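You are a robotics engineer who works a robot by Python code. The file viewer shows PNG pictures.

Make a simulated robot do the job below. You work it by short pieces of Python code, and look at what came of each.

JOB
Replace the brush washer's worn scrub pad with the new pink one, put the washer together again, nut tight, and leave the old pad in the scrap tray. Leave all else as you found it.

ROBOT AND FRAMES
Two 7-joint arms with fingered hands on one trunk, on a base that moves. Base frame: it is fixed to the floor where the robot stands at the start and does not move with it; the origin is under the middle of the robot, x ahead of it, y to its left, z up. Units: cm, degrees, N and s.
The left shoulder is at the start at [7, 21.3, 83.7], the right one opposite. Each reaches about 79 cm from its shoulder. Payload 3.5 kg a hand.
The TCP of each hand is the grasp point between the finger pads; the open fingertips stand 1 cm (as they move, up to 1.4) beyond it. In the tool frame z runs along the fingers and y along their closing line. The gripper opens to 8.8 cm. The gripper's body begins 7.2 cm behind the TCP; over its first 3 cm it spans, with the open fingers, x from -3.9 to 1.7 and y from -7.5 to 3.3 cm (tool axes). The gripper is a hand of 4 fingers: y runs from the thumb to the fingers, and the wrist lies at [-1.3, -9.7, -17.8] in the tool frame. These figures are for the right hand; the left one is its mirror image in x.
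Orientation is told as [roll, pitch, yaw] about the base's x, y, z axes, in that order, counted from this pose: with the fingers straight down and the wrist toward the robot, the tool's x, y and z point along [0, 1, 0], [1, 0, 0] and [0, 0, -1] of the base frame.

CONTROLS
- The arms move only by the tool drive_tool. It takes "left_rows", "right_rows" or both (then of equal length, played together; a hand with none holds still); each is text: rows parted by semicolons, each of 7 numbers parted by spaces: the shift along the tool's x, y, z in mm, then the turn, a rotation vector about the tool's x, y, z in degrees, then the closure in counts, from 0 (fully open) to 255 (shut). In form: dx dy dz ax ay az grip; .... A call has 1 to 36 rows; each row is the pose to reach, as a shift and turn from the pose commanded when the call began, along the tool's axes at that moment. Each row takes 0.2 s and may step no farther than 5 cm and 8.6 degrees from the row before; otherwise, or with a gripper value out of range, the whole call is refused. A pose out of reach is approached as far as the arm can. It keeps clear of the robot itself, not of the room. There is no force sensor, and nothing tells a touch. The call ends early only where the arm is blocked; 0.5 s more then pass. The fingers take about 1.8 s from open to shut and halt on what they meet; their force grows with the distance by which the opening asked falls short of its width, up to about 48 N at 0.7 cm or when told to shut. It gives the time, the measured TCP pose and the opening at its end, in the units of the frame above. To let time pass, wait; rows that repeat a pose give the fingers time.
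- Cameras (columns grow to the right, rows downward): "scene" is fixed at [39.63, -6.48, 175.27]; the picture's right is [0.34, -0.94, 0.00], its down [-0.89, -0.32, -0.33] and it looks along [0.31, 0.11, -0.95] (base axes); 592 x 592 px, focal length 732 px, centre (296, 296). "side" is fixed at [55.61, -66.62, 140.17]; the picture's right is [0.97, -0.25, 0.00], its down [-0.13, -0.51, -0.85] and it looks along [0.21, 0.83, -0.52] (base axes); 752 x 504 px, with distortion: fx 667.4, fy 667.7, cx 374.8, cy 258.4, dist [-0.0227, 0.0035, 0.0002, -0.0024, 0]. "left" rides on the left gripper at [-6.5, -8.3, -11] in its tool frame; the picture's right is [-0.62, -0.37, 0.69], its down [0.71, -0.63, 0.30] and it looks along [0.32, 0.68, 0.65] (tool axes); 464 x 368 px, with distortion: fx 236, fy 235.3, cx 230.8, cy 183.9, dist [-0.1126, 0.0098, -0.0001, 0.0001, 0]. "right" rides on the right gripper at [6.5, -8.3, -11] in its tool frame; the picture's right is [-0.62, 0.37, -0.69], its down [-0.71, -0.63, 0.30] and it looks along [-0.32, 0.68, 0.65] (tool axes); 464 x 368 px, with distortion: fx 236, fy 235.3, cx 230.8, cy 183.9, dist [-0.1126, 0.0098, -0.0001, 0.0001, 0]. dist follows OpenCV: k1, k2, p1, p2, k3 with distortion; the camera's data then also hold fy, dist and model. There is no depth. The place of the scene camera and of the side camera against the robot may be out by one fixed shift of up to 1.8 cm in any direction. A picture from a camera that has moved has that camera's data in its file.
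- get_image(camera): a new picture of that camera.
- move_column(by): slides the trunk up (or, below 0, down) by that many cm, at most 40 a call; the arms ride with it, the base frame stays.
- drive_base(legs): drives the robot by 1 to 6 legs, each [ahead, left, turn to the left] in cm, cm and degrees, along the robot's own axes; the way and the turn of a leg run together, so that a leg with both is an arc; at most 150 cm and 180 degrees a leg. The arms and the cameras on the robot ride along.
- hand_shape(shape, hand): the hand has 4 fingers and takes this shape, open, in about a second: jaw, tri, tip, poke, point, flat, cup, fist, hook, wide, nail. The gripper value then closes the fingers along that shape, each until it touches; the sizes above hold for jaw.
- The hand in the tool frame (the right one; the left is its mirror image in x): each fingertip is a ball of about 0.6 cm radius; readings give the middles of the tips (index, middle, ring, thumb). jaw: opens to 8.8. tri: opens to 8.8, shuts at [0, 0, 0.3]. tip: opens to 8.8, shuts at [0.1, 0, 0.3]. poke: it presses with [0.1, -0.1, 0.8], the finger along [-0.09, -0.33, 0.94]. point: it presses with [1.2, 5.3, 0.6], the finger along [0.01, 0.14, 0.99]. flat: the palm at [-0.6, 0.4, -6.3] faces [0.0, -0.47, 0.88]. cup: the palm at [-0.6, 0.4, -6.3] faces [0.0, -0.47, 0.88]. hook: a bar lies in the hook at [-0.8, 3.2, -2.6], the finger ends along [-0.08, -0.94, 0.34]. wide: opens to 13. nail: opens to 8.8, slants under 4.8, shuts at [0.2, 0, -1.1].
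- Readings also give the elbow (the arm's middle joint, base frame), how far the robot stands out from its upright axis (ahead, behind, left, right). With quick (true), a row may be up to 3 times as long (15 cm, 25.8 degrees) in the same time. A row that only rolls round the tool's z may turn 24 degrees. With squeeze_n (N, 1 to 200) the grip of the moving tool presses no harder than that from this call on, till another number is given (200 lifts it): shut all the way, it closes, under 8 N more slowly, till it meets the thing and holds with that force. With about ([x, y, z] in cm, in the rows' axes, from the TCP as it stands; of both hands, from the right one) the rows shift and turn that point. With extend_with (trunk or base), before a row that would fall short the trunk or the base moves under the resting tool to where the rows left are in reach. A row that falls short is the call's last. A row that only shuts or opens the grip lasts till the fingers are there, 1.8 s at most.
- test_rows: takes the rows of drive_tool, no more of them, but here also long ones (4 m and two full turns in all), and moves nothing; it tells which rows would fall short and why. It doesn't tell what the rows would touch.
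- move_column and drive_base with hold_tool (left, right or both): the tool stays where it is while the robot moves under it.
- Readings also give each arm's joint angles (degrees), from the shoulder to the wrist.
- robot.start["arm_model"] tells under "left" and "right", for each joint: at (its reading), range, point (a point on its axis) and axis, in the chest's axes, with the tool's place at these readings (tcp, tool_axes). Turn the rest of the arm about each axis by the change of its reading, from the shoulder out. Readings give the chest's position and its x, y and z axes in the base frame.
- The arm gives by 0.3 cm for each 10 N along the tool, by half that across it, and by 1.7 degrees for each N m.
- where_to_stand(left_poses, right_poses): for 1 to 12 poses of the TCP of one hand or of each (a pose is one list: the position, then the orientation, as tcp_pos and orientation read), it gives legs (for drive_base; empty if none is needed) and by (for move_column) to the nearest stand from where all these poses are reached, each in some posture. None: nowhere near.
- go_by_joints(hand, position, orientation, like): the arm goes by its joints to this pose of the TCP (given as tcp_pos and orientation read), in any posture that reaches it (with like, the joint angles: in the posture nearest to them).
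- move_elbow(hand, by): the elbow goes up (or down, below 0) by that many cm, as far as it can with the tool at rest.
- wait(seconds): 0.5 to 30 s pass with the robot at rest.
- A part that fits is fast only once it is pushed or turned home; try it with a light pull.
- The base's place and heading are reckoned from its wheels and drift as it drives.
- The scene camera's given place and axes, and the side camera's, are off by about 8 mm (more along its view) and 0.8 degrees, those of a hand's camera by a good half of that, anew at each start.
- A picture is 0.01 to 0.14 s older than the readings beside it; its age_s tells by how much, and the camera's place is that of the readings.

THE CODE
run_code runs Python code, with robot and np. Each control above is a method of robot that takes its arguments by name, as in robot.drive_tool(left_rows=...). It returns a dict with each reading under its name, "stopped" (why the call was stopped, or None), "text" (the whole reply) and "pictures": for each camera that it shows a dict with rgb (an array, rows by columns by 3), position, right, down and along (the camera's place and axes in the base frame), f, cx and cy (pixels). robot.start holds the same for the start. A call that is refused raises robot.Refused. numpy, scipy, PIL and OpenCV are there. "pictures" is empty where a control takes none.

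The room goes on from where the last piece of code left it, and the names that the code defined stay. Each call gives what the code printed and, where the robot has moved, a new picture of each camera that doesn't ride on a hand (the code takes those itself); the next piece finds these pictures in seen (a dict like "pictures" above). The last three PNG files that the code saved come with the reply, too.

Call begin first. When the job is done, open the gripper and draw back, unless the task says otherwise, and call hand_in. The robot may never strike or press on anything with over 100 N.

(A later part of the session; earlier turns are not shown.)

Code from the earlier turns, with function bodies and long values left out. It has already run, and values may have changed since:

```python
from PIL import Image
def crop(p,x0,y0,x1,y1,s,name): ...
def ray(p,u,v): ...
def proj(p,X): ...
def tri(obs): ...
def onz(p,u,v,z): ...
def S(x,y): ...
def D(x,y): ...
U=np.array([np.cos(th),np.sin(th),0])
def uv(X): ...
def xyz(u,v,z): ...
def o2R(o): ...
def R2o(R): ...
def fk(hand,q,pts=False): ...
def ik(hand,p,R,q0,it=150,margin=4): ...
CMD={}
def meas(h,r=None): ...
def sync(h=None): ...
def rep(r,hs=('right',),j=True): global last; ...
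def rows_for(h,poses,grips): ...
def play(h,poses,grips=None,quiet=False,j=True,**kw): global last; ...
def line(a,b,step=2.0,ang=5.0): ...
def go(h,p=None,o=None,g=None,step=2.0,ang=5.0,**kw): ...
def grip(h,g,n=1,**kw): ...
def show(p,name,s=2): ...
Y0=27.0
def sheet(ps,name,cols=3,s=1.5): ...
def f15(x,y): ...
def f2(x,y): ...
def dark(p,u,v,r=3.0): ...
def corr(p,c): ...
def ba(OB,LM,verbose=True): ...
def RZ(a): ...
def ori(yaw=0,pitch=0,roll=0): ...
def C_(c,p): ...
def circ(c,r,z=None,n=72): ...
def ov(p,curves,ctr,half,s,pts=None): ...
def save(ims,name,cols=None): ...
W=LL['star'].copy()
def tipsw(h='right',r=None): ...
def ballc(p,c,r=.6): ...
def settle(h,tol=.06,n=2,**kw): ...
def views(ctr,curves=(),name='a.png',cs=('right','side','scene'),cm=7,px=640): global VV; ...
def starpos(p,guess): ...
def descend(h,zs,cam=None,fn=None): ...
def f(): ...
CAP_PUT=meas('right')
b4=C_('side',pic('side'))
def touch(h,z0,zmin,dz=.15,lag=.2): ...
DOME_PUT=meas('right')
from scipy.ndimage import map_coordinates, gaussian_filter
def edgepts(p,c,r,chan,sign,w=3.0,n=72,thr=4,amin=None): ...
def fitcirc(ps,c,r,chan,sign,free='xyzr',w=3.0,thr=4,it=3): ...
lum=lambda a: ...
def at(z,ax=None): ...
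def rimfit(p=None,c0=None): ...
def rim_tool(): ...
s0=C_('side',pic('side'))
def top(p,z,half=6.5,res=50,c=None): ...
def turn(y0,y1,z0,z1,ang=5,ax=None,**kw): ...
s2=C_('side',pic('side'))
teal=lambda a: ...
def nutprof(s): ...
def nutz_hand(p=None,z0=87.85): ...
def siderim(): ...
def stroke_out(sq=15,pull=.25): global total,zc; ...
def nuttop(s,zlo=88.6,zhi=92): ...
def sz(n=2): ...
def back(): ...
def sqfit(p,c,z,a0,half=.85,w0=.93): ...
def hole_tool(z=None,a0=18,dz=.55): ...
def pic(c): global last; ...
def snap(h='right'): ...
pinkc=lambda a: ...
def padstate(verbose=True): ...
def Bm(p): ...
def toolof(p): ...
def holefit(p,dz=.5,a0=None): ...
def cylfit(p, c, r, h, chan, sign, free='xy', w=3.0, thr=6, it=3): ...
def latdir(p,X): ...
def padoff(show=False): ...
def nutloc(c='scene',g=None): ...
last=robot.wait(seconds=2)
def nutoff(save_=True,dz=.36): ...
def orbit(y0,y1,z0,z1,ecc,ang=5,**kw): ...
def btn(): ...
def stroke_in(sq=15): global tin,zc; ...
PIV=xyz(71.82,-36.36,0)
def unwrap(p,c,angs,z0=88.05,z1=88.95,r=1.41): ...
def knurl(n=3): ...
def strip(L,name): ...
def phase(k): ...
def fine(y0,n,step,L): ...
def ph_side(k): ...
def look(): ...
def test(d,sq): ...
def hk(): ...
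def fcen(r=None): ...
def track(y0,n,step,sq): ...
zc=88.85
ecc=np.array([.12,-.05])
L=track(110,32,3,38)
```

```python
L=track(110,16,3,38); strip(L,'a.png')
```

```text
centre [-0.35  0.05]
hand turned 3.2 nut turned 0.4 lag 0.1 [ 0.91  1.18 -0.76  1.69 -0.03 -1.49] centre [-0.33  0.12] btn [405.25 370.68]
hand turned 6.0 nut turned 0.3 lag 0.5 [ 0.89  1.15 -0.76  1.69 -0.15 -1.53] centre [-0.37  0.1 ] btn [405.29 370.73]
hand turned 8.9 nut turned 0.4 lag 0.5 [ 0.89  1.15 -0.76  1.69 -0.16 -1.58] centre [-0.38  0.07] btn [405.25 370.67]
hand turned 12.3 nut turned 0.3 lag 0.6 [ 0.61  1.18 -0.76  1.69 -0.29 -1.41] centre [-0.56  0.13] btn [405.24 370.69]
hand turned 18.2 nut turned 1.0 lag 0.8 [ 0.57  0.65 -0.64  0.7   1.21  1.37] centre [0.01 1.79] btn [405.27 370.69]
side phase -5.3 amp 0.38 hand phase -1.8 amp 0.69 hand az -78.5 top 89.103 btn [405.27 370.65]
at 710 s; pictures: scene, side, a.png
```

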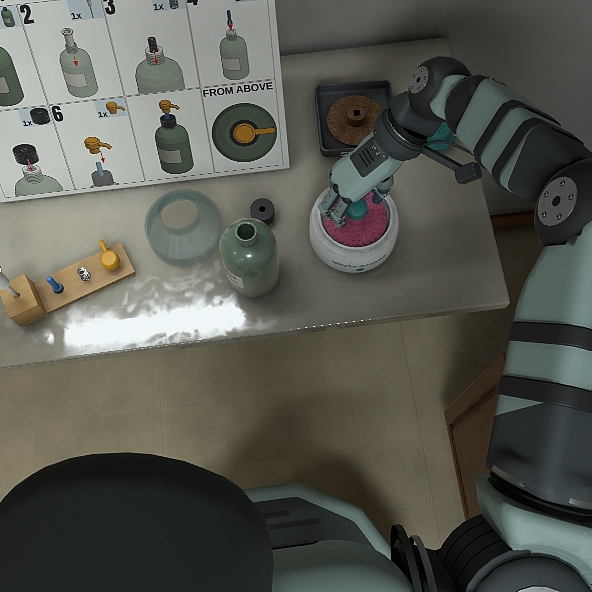

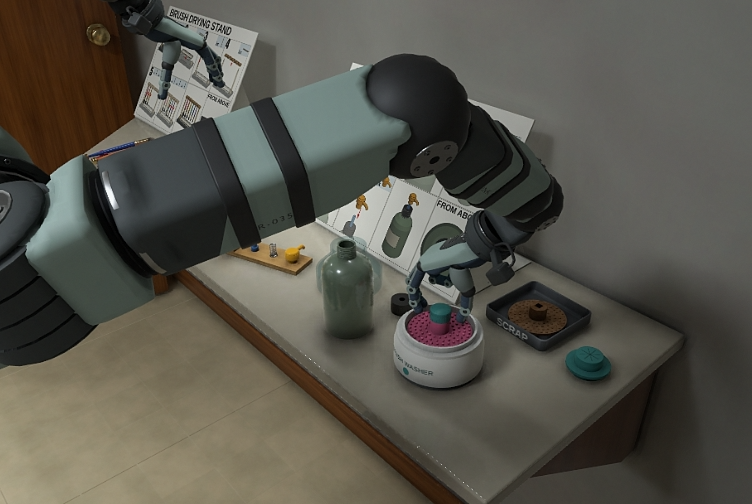

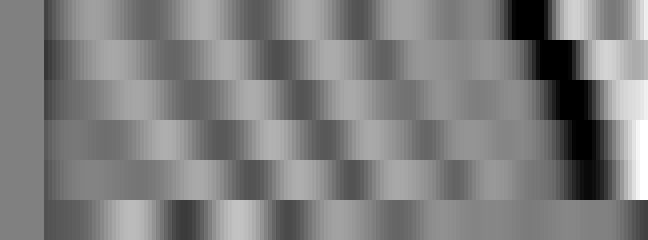

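```python
for k in range(3):
    grip('right',255,n=2,squeeze_n=10,quiet=True); c1=fcen(); p=C_('right',pic('right')); t,R=toolof(p); c,_,_=rimfit(p); c2=(R.T@(np.r_[c[:2],t[2]]-t))[:2]
    print('fingers',c1,'rim in camera-tool',c2,uv(meas('right')[0]),uv(CMD['right'][0])); grip('right',130,n=2,quiet=True)
    e=np.array([(c1[0]+c2[0]+.2)/2-.1,0])
    if abs(e[0])<.08: break
    PIV=PIV+ori(110)@np.r_[e,0]; orbit(110,116,zc,zc,ecc,ang=3,quiet=True); orbit(116,110,zc,zc,ecc,ang=3,quiet=True)
L=track(110,17,3,38); strip(L,'a.png')
```

```text
fingers [-0.19 -0.09] rim in camera-tool [-0.31 -0.19] [ 71.81 -36.53  88.78] [ 71.92 -36.27  88.85]
fingers [0.12 0.  ] rim in camera-tool [ 0.07 -0.16] [ 72.12 -36.31  88.86] [ 72.15 -36.19  88.85]
fingers [-0.06  0.03] rim in camera-tool [-0.1  -0.21] [ 71.96 -36.43  89.06] [ 72.07 -36.22  88.85]
centre [-0.21  0.02]
hand turned 3.6 nut turned 0.4 lag 0.2 [ 0.94  1.25 -0.82  1.53 -0.13 -1.61] centre [-0.16  0.03] btn [405.24 370.71]
hand turned 6.2 nut turned -0.1 lag 0.4 [ 0.94  1.25 -0.69  1.64 -0.24 -1.63] centre [-0.21  0.04] btn [405.26 370.69]
hand turned 9.5 nut turned 0.3 lag 0.5 [ 0.94  1.25 -0.69  1.64 -0.21 -1.61] centre [-0.21  0.05] btn [405.24 370.69]
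hand turned 12.5 nut turned 0.2 lag 0.7 [ 0.89  1.03 -0.69  1.64 -0.21 -1.61] centre [-0.41  0.02] btn [405.23 370.63]
hand turned 15.3 nut turned 0.5 lag 0.8 [ 0.89  1.03 -0.91  1.64 -0.21 -1.61] centre [-0.45  0.04] btn [405.29 370.71]
hand turned 17.5 nut turned 0.6 lag 1.0 [ 0.89  1.03 -0.75  1.59 -0.21 -1.61] centre [-0.37  0.01] btn [405.29 370.73]
hand turned 21.3 nut turned 0.5 lag 0.7 [ 0.95  0.86 -0.75  1.59  0.44 -1.38] centre [-0.43 -0.  ] btn [405.27 370.69]
hand turned 26.9 nut turned 0.6 lag 1.3 [ 0.59  0.59 -0.76  0.73  1.31  0.96] centre [0.1  2.43] btn [405.25 370.65]
side phase -5.1 amp 0.38 hand phase -1.2 amp 0.55 hand az -77.5 top 89.108 btn [405.26 370.68]
at 735 s; pictures: scene, side, a.png
```

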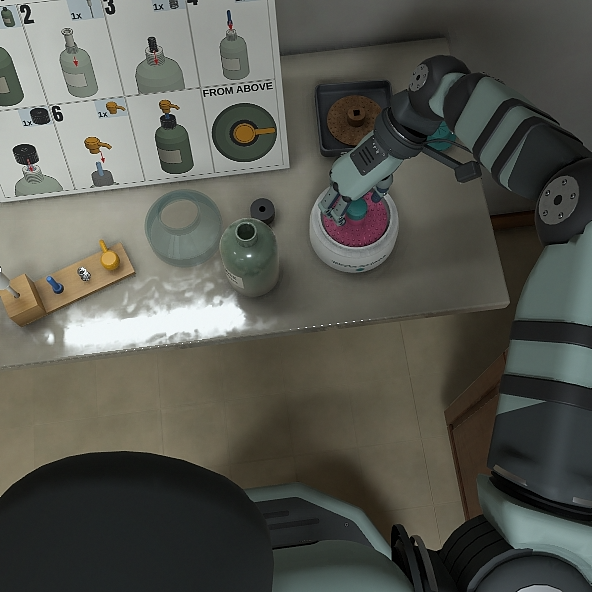

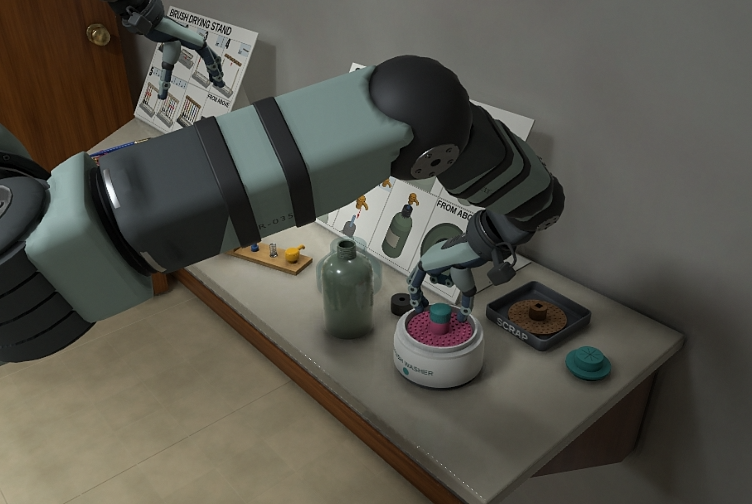

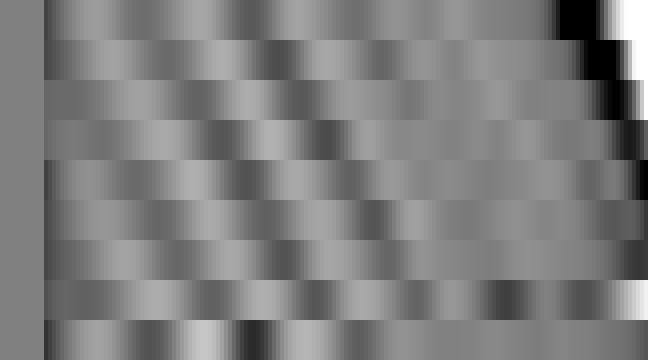

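```python
orbit(110,-30,zc,zc,ecc,ang=8,quiet=True); sync('right'); go('right',xyz(71.78,-36.42,88.79),ori(-30),g=125)
ss=[C_('side',pic('side')) for _ in range(6)]; sn=dict(ss[0]); sn['rgb']=np.mean([q['rgb'] for q in ss],0).astype(np.uint8)
def edge_z(s,far,offs,chan,sg):
    zs=np.arange(88.6,90,.01); d=s['position']-at(88); d[2]=0; d/=np.linalg.norm(d); sv=np.cross(d,[0,0,1]); g=chan(s['rgb'].astype(float)); pr=0
    for o in offs:
        q=proj(s,np.array([at(z)+(-1 if far else 1)*d*np.sqrt(1.42**2-o*o)+sv*o for z in zs])); pr=pr+map_coordinates(g,[q[:,1],q[:,0]],order=3)/len(offs)
    gr=sg*gaussian_filter(pr,5,order=1); k=gr.argmax(); m=(np.abs(zs-zs[k])<.3)*np.clip(gr,0,None)**2
    return (zs*m).sum()/m.sum()
for nm,s in (('before',s0),('after 140',s2),('now',sn)):
    print(nm,'front edge %.3f'%edge_z(s,False,np.linspace(-.9,.9,19),lum,1),'far a %.3f'%edge_z(s,True,np.linspace(.3,1,8),teal,-1),'far b %.3f'%edge_z(s,True,np.linspace(-1,-.3,8),teal,-1))
save([ov(s0,[],at(88.3),22,18),ov(sn,[],at(88.3),22,18)],'a.png')
```

```text
t=739.3 stop=None | right uvz=[ 71.76 -36.33  88.76] o=[ 0.  -0.3 -3.1] gap=4.47 q=[117  17  43 105  62  18  23]
before front edge 89.219 far a 89.151 far b 88.882
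after 140 front edge 89.258 far a 89.182 far b 89.022
now front edge 89.205 far a 89.131 far b 88.892
at 739 s; pictures: scene, side, a.png
```

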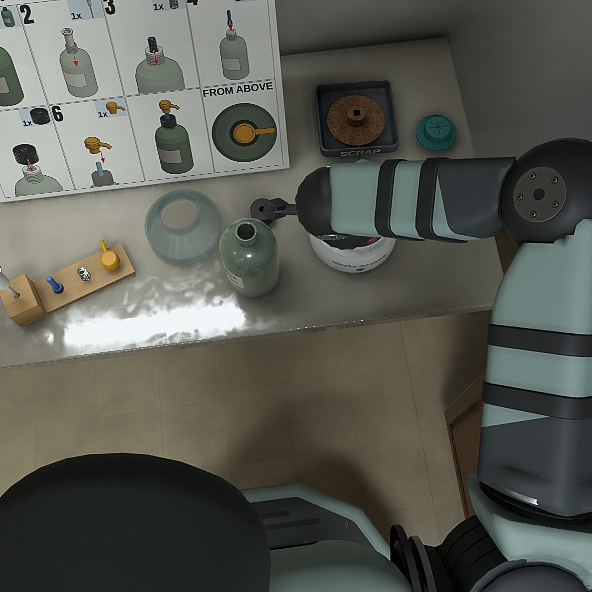

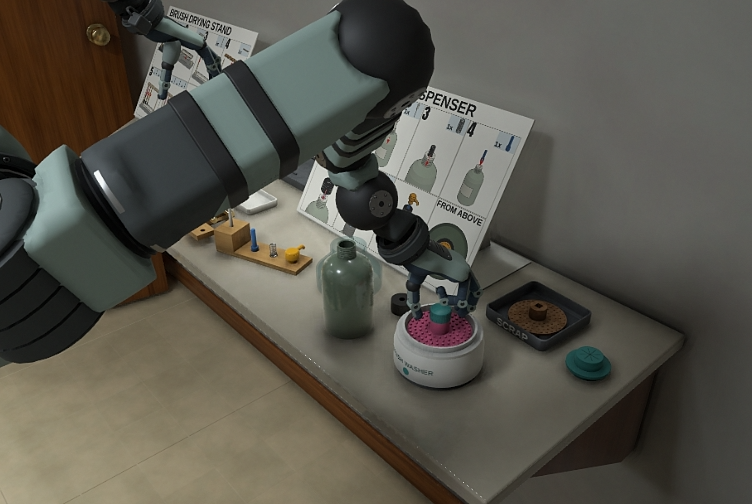

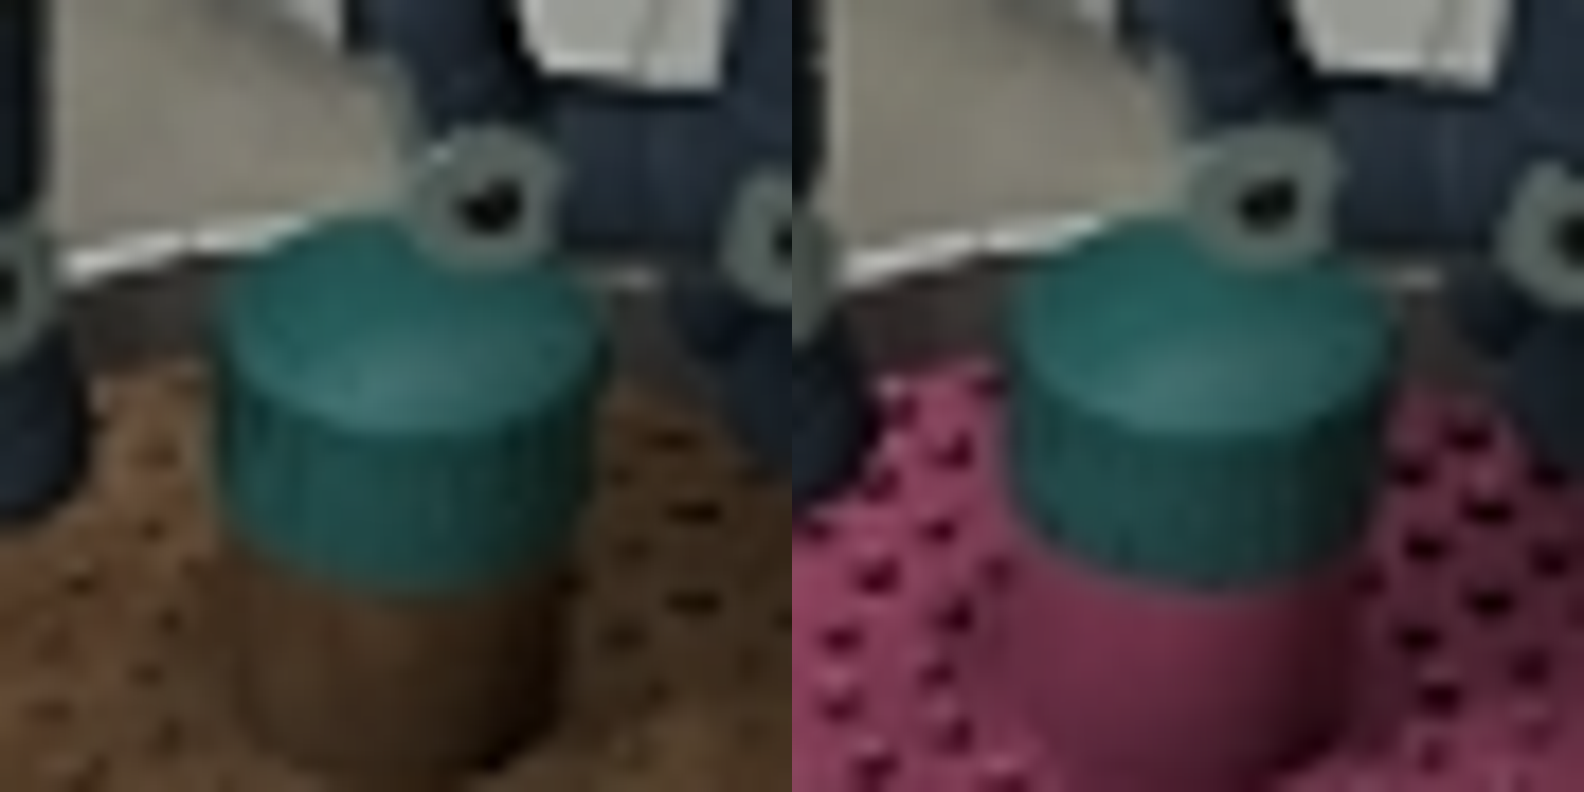

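```python
go('right',at(93,CMD['right'][0]),step=1); go('right',at(101),ori(0),g=10,ang=5)
sync('right'); DP=DOME_PUT[0].copy()
go('right',at(101,DP),ori(0),step=2); go('right',at(90.5,DP),step=1.5)
views(at(84,DP),[circ(at(80.2,DP),5.4),circ(at(87.35,DP),2.85)],cm=9)
```

```text
t=740.8 stop=None | right uvz=[ 71.72 -36.35  93.08] o=[ 0.  -0.3 -3.1] gap=4.47 q=[123  19  46 107  66  14  22]
t=742.3 stop=None | right uvz=[ 71.71 -36.54 100.85] o=[-0.2  0.  27.4] gap=8.3 q=[136  34  46 112  51   7 -18]
t=745.7 stop=None | right uvz=[ 75.84 -12.98 101.33] o=[-0.1  0.1 26.9] gap=8.29 q=[125  -8  57  77  58  -5  -3]
t=747.6 stop=None | right uvz=[ 75.73 -12.94  90.73] o=[ 0.   0.1 26.9] gap=8.29 q=[112 -10  52  77  52   6  -1]
at 748 s; pictures: scene, side, a.png
```

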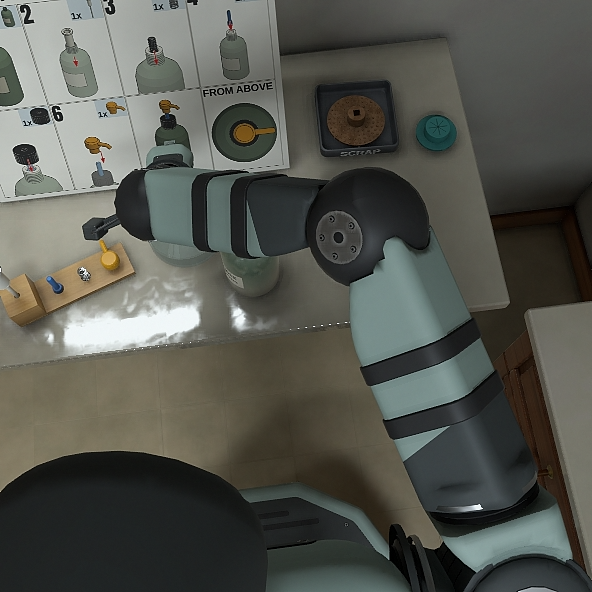

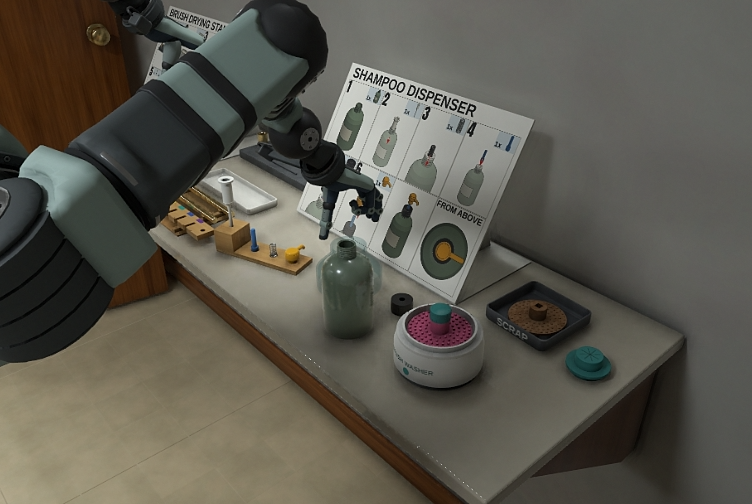

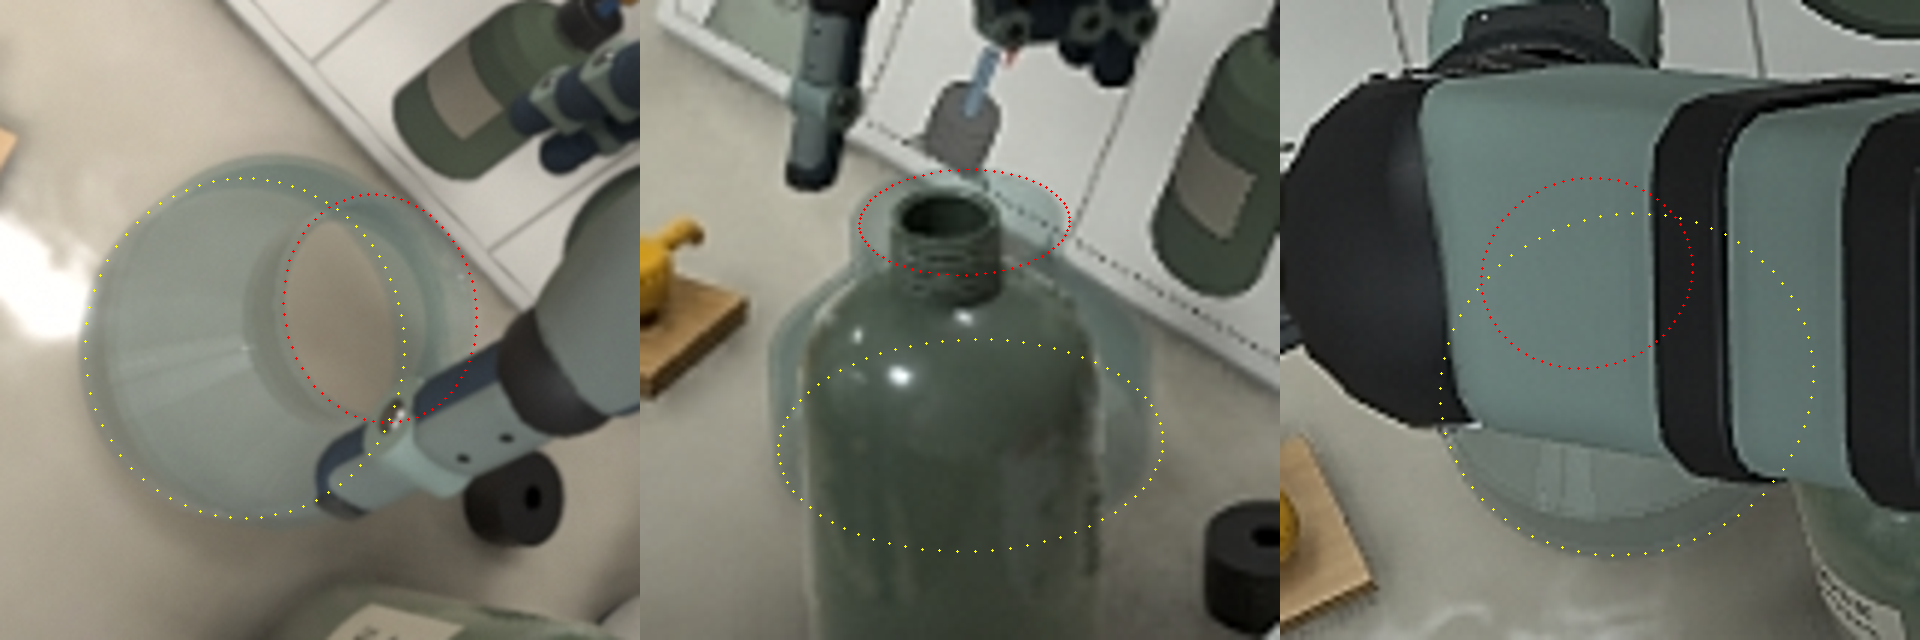

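```python
sync('right'); go('right',xyz(75.5,-13.03,86.75),ori(0),step=.8)
r=grip('right',255,n=3,squeeze_n=12); print(r['right_fingertips'],fcen()); d0=C_('right',pic('right')); DZ0=meas('right')[0][2]
go('right',CMD['right'][0]+[0,0,1.5],step=.5); go('right',at(104,CMD['right'][0]),step=1.5)
go('right',at(104)+xyz(.1,0,0),step=1.5); go('right',at(95.2,CMD['right'][0]),step=1.2); print(last['right_fingertips'],fcen()); d1=C_('right',pic('right'))
t=meas('right')[0]; zb=t[2]-(DZ0-80.18); print('bottom z',zb)
views(at(89),[circ(at(zb),5.4),circ(at(t[2]+.55),2.85)],cm=8,cs=('right','side'),px=900)
save([np.array(Image.fromarray(p['rgb'][130:330,80:300]).resize((880,800),Image.BICUBIC)) for p in (d0,d1)],'b.png')
```

```text
t=749.0 stop=None | right uvz=[ 75.54 -13.02  86.65] o=[-0.1  0.1 26.9] gap=8.29 q=[108 -11  49  75  50  10   0]
t=751.1 stop=None | right uvz=[ 75.54 -13.02  86.65] o=[-0.1  0.1 26.9] gap=5.11 q=[108 -11  49  75  50  10   0]
[[0.66, 2.88, 0.34], [-0.75, 3.03, 0.38], [-2.12, -0.55, -5.02], [-0.05, -3.52, 0.27]] [-0.39 -0.24]
t=752.2 stop=None | right uvz=[ 75.6  -13.06  88.16] o=[ 0.   0.1 26.9] gap=5.11 q=[110 -11  50  76  51   9   0]
t=754.9 stop=None | right uvz=[ 75.57 -13.03 104.02] o=[ 0.   0.1 26.9] gap=5.09 q=[128  -7  59  76  60  -8  -5]
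t=758.7 stop=None | right uvz=[ 71.78 -36.5  103.99] o=[ 0.   0.1 26.9] gap=5.03 q=[139  34  49 111  54   2 -18]
t=760.9 stop=None | right uvz=[ 71.93 -36.41  95.18] o=[ 0.   0.1 26.9] gap=5.08 q=[127  34  45 112  47  15 -18]
[[0.7, 2.91, 0.3], [-0.68, 3.04, 0.3], [-2.24, -0.34, -5.53], [0.01, -3.47, 0.41]] [-0.29 -0.21]
bottom z 88.71000000000001
at 761 s; pictures: scene, side, a.png, b.png
```

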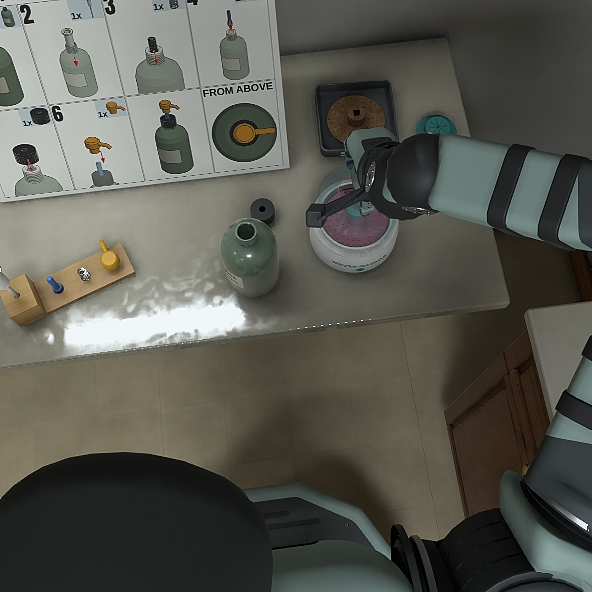

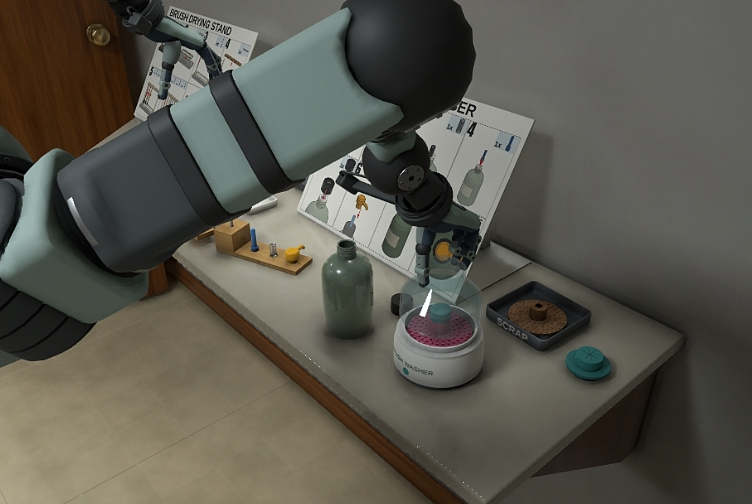

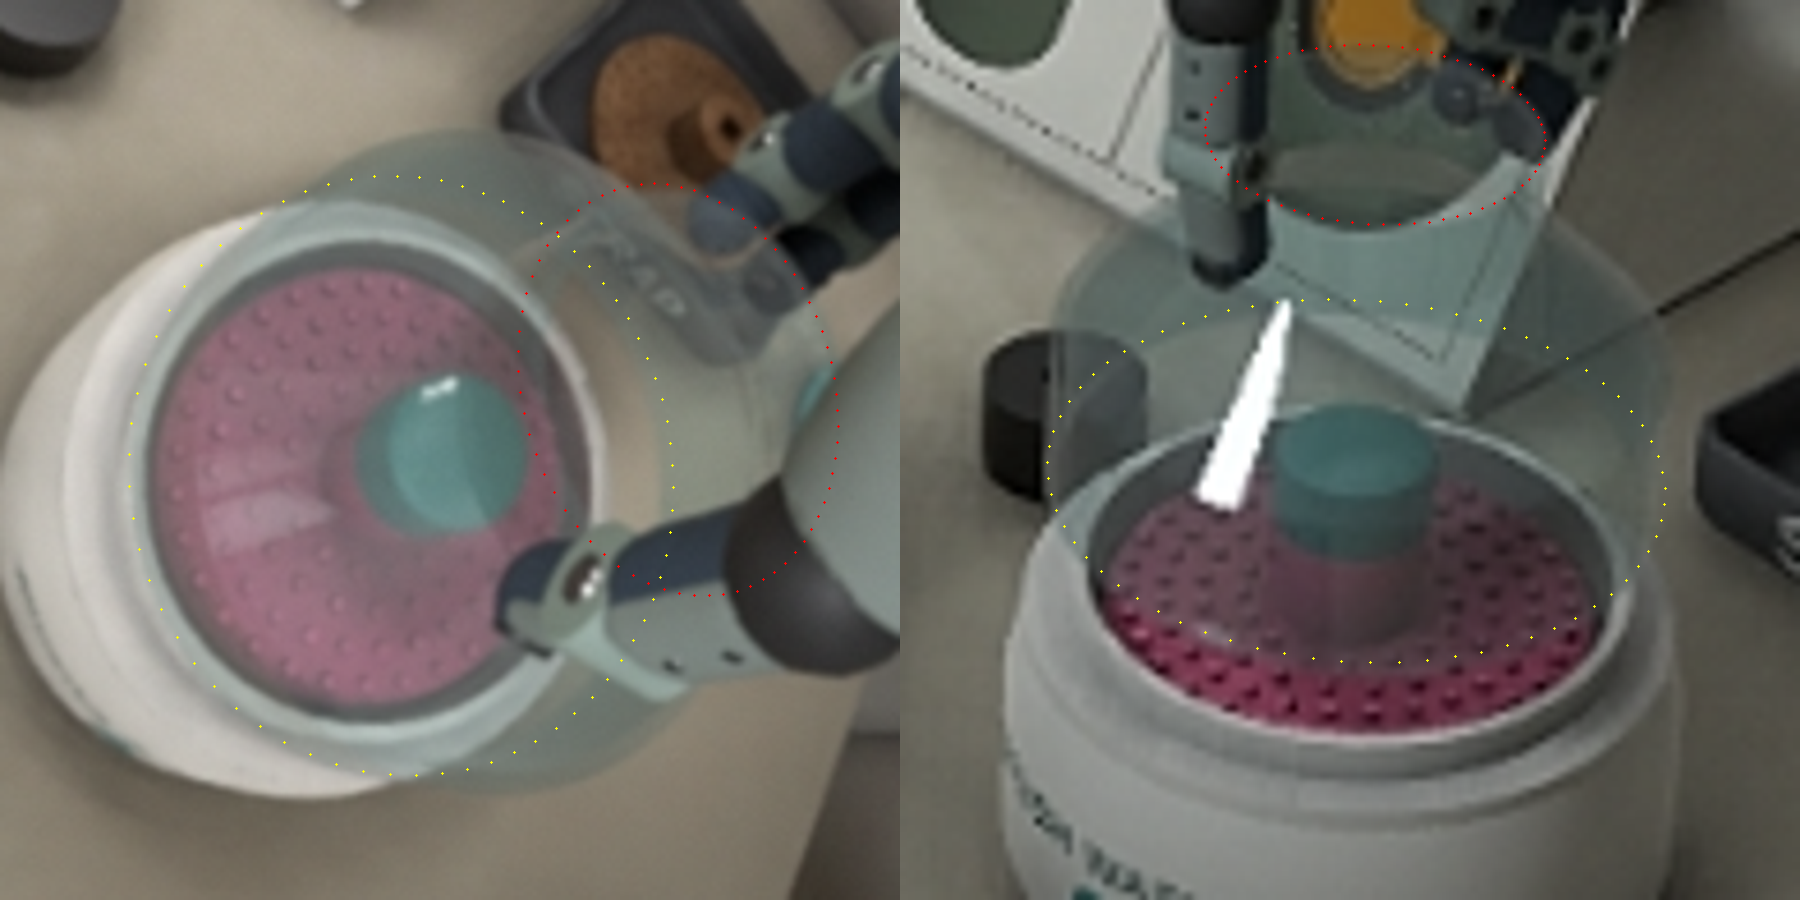

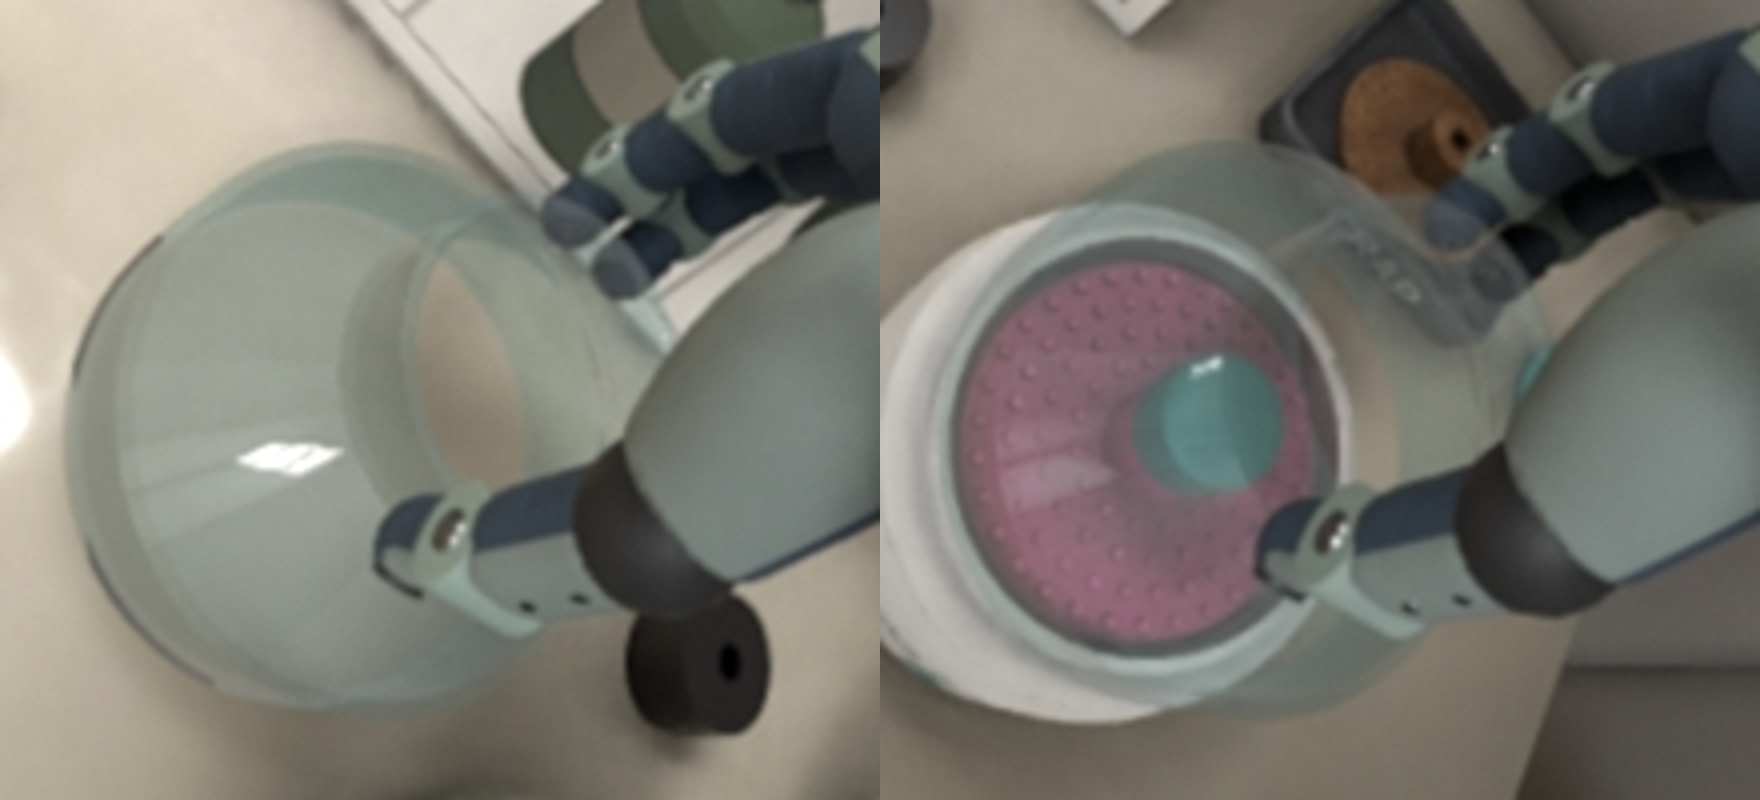

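```python
def press(z,zmin,dz=.2,lag=.22):
    p_=CMD['right'][0].copy(); p_[2]=z; go('right',p_,step=.5,quiet=True)
    Z=lambda:np.mean([meas('right')[0][2],toolof(C_('right',pic('right')))[0][2]-.06]); off=Z()-z; print('off %.2f'%off)
    while z-dz>=zmin:
        z-=dz; p_=CMD['right'][0].copy(); p_[2]=z; r=go('right',p_,quiet=True); zz=Z()
        print('cmd %.2f z %.2f lag %.2f'%(z,zz,zz-z-off),uv(r['right_tcp_pos'])[:2],r['right_orientation'],r['right_finger_gap'])
        if zz-z-off>lag or r['stopped']: break
    return zz-off
go('right',CMD['right'][0]+xyz(.12,.05,0),quiet=True)
zs_=press(93.7,91.8)
views(at(88),[circ(at(85.84),5.4),circ(at(93.0),2.85)],cm=8,cs=('right','side'),px=900)
save([ov(b4,[],W-[0,0,7],70,6),ov(VV['side'],[],W-[0,0,7],70,6)],'b.png')
```

```text
off -0.11
cmd 93.50 z 93.38 lag -0.01 [ 72.08 -36.45] [0.0, 0.1, 26.9] 5.08
cmd 93.30 z 93.25 lag 0.06 [ 72.11 -36.38] [0.0, 0.1, 26.9] 5.08
cmd 93.10 z 92.95 lag -0.04 [ 72.02 -36.59] [0.0, 0.1, 26.9] 5.08
cmd 92.90 z 92.82 lag 0.03 [ 72.15 -36.63] [0.0, 0.1, 26.9] 5.08
cmd 92.70 z 92.64 lag 0.05 [ 72.21 -36.45] [0.0, 0.1, 26.9] 5.1
cmd 92.50 z 92.34 lag -0.05 [ 72.15 -36.45] [0.0, 0.1, 26.9] 5.1
cmd 92.30 z 92.30 lag 0.11 [ 72.14 -36.46] [0.0, 0.1, 26.9] 5.11
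cmd 92.10 z 92.25 lag 0.27 [ 72.07 -36.52] [0.0, -0.1, 26.7] 5.11
at 767 s; pictures: scene, side, a.png, b.png
```

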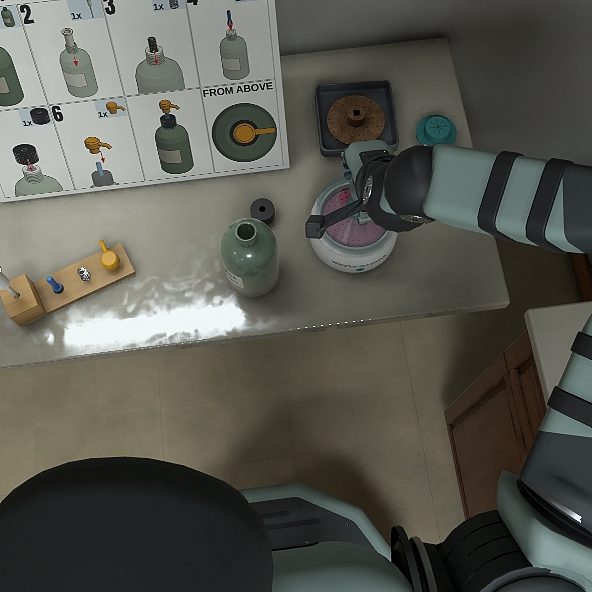

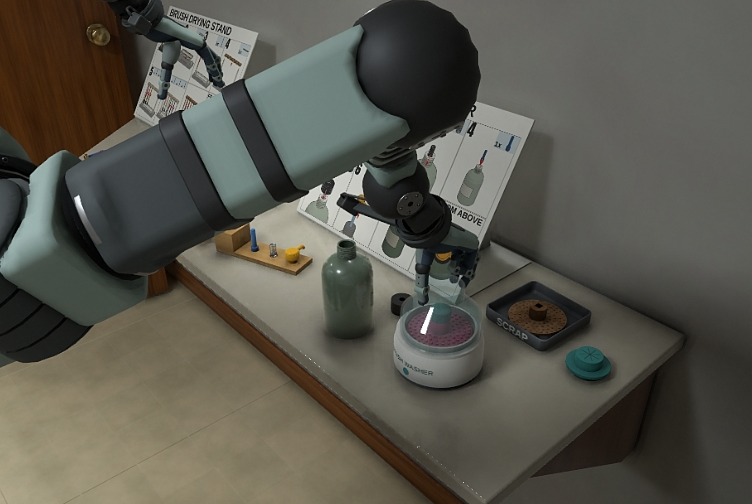

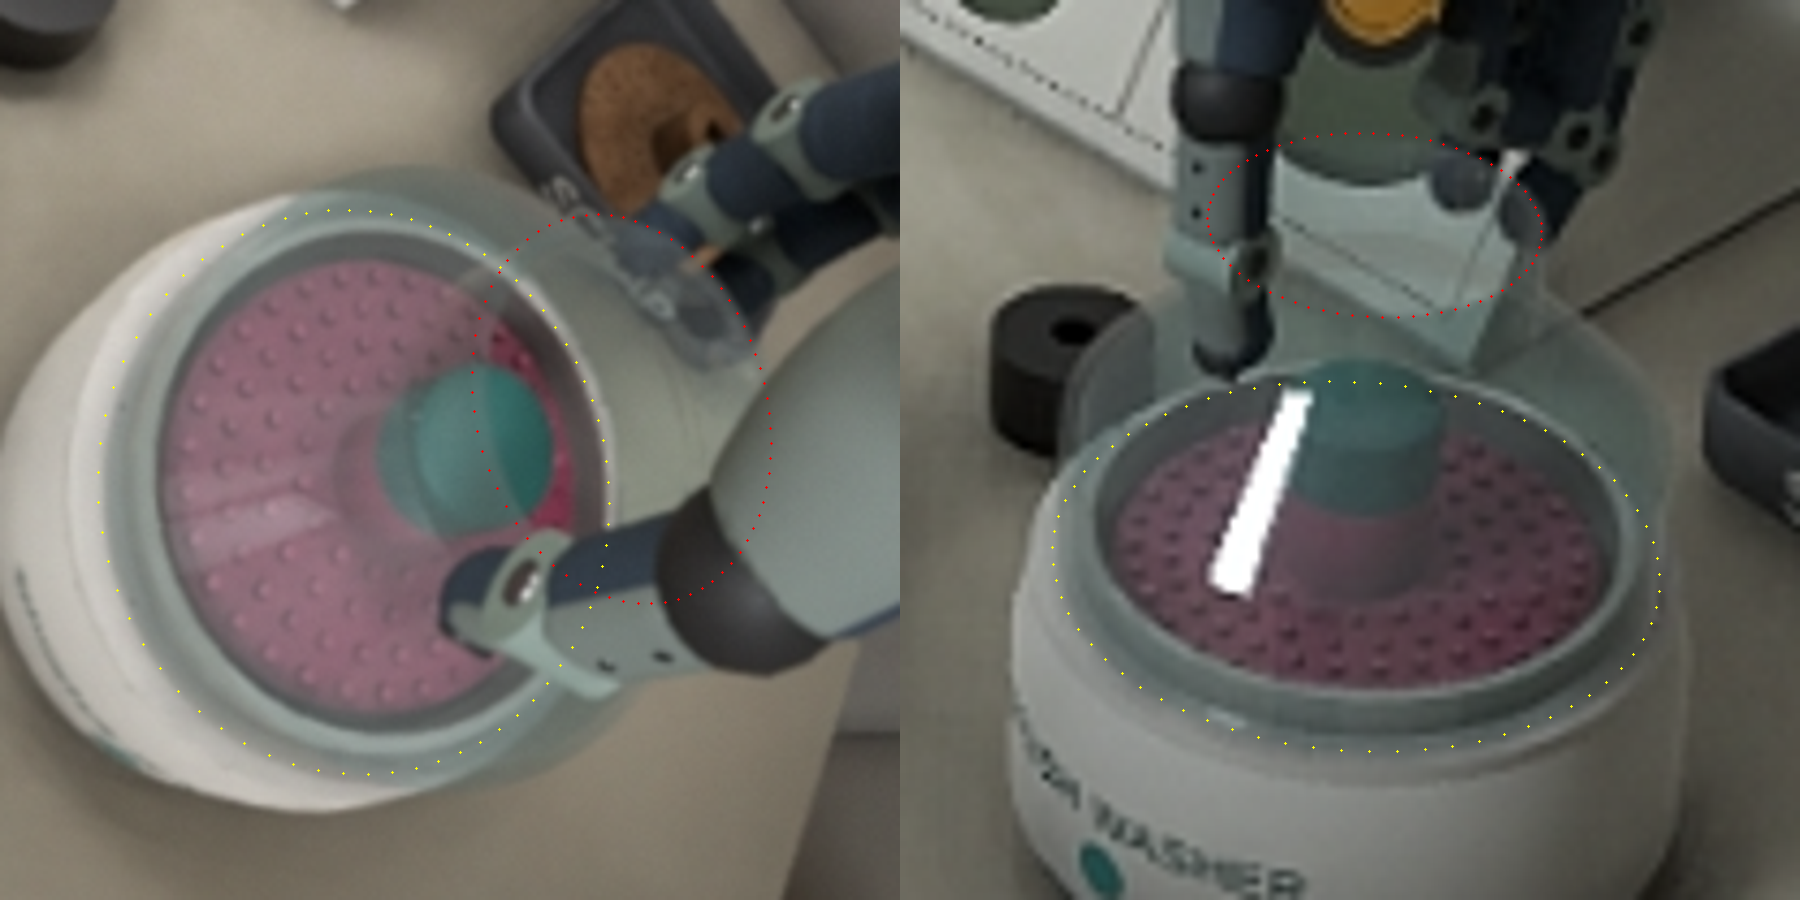

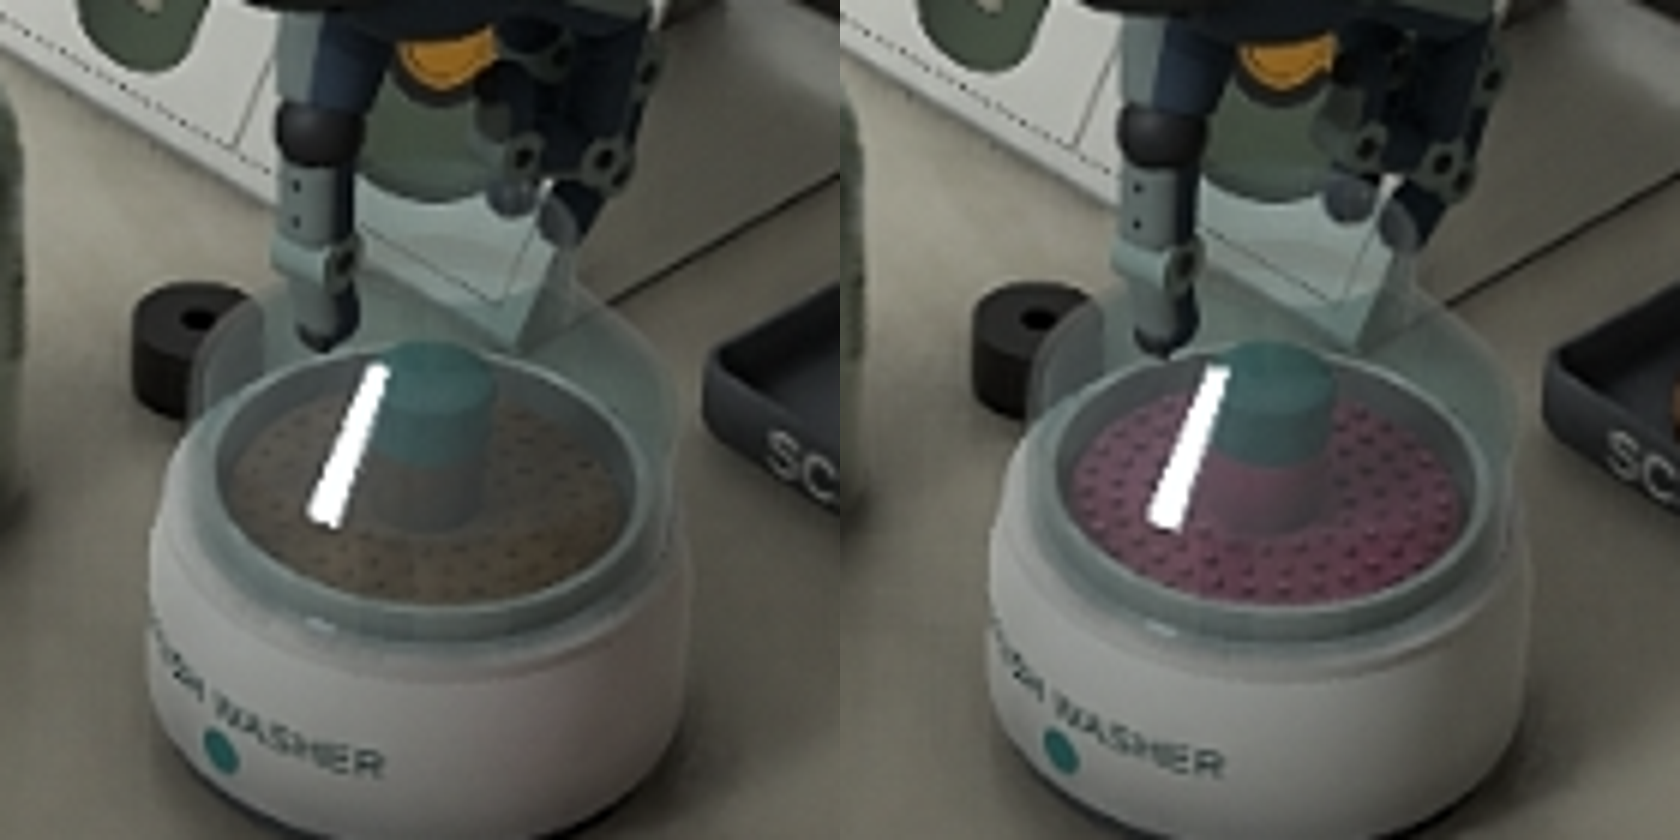

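```python
descend('right',[92.35]); grip('right',10,n=2)
go('right',at(98,CMD['right'][0]),step=1); sync('right')
CP=CAP_PUT[0].copy()
go('right',at(97,CP),ori(0),g=80,step=2); go('right',at(85.2,CP),step=1.5)
obs=[]
for c in ('right','side'):
    q=C_(c,pic(c)); obs.append((q,*starpos(q,at(82.75,CP)-U*.15)))
print([uv(onz(*o,82.76)) for o in obs],uv(CP))
views(at(82,CP),[circ(at(82.76,CP)-U*.15,1.8)],cm=6)
```

```text
cmd 92.35 [ 72.07 -36.52  92.27] [0.0, 0.0, 26.7] 5.11 [ 0.78  2.99  0.4  -0.79  2.89  0.28  0.01 -3.47  0.41] 
t=768.8 stop=None | right uvz=[ 71.99 -36.42  92.31] o=[ 0.1  0.1 26.7] gap=8.03 q=[123  34  44 111  44  19 -19]
t=770.4 stop=None | right uvz=[ 71.95 -36.57  97.9 ] o=[ 0.1  0.1 26.7] gap=8.03 q=[130  35  47 112  50  12 -18]
t=773.2 stop=None | right uvz=[ 86.31 -51.    96.93] o=[ 0.  -0.1 27.4] gap=6.02 q=[116  32  38  62  33 -15 -48]
t=775.8 stop=None | right uvz=[ 86.45 -50.81  85.26] o=[ 0.  -0.1 27.3] gap=6.02 q=[100  31  40  57  23  -8 -48]
[array([ 86.  , -51.3 ,  82.76]), array([ 85.78, -51.31,  82.76])] [ 86.2  -51.03  82.28]
at 776 s; pictures: scene, side, a.png
```

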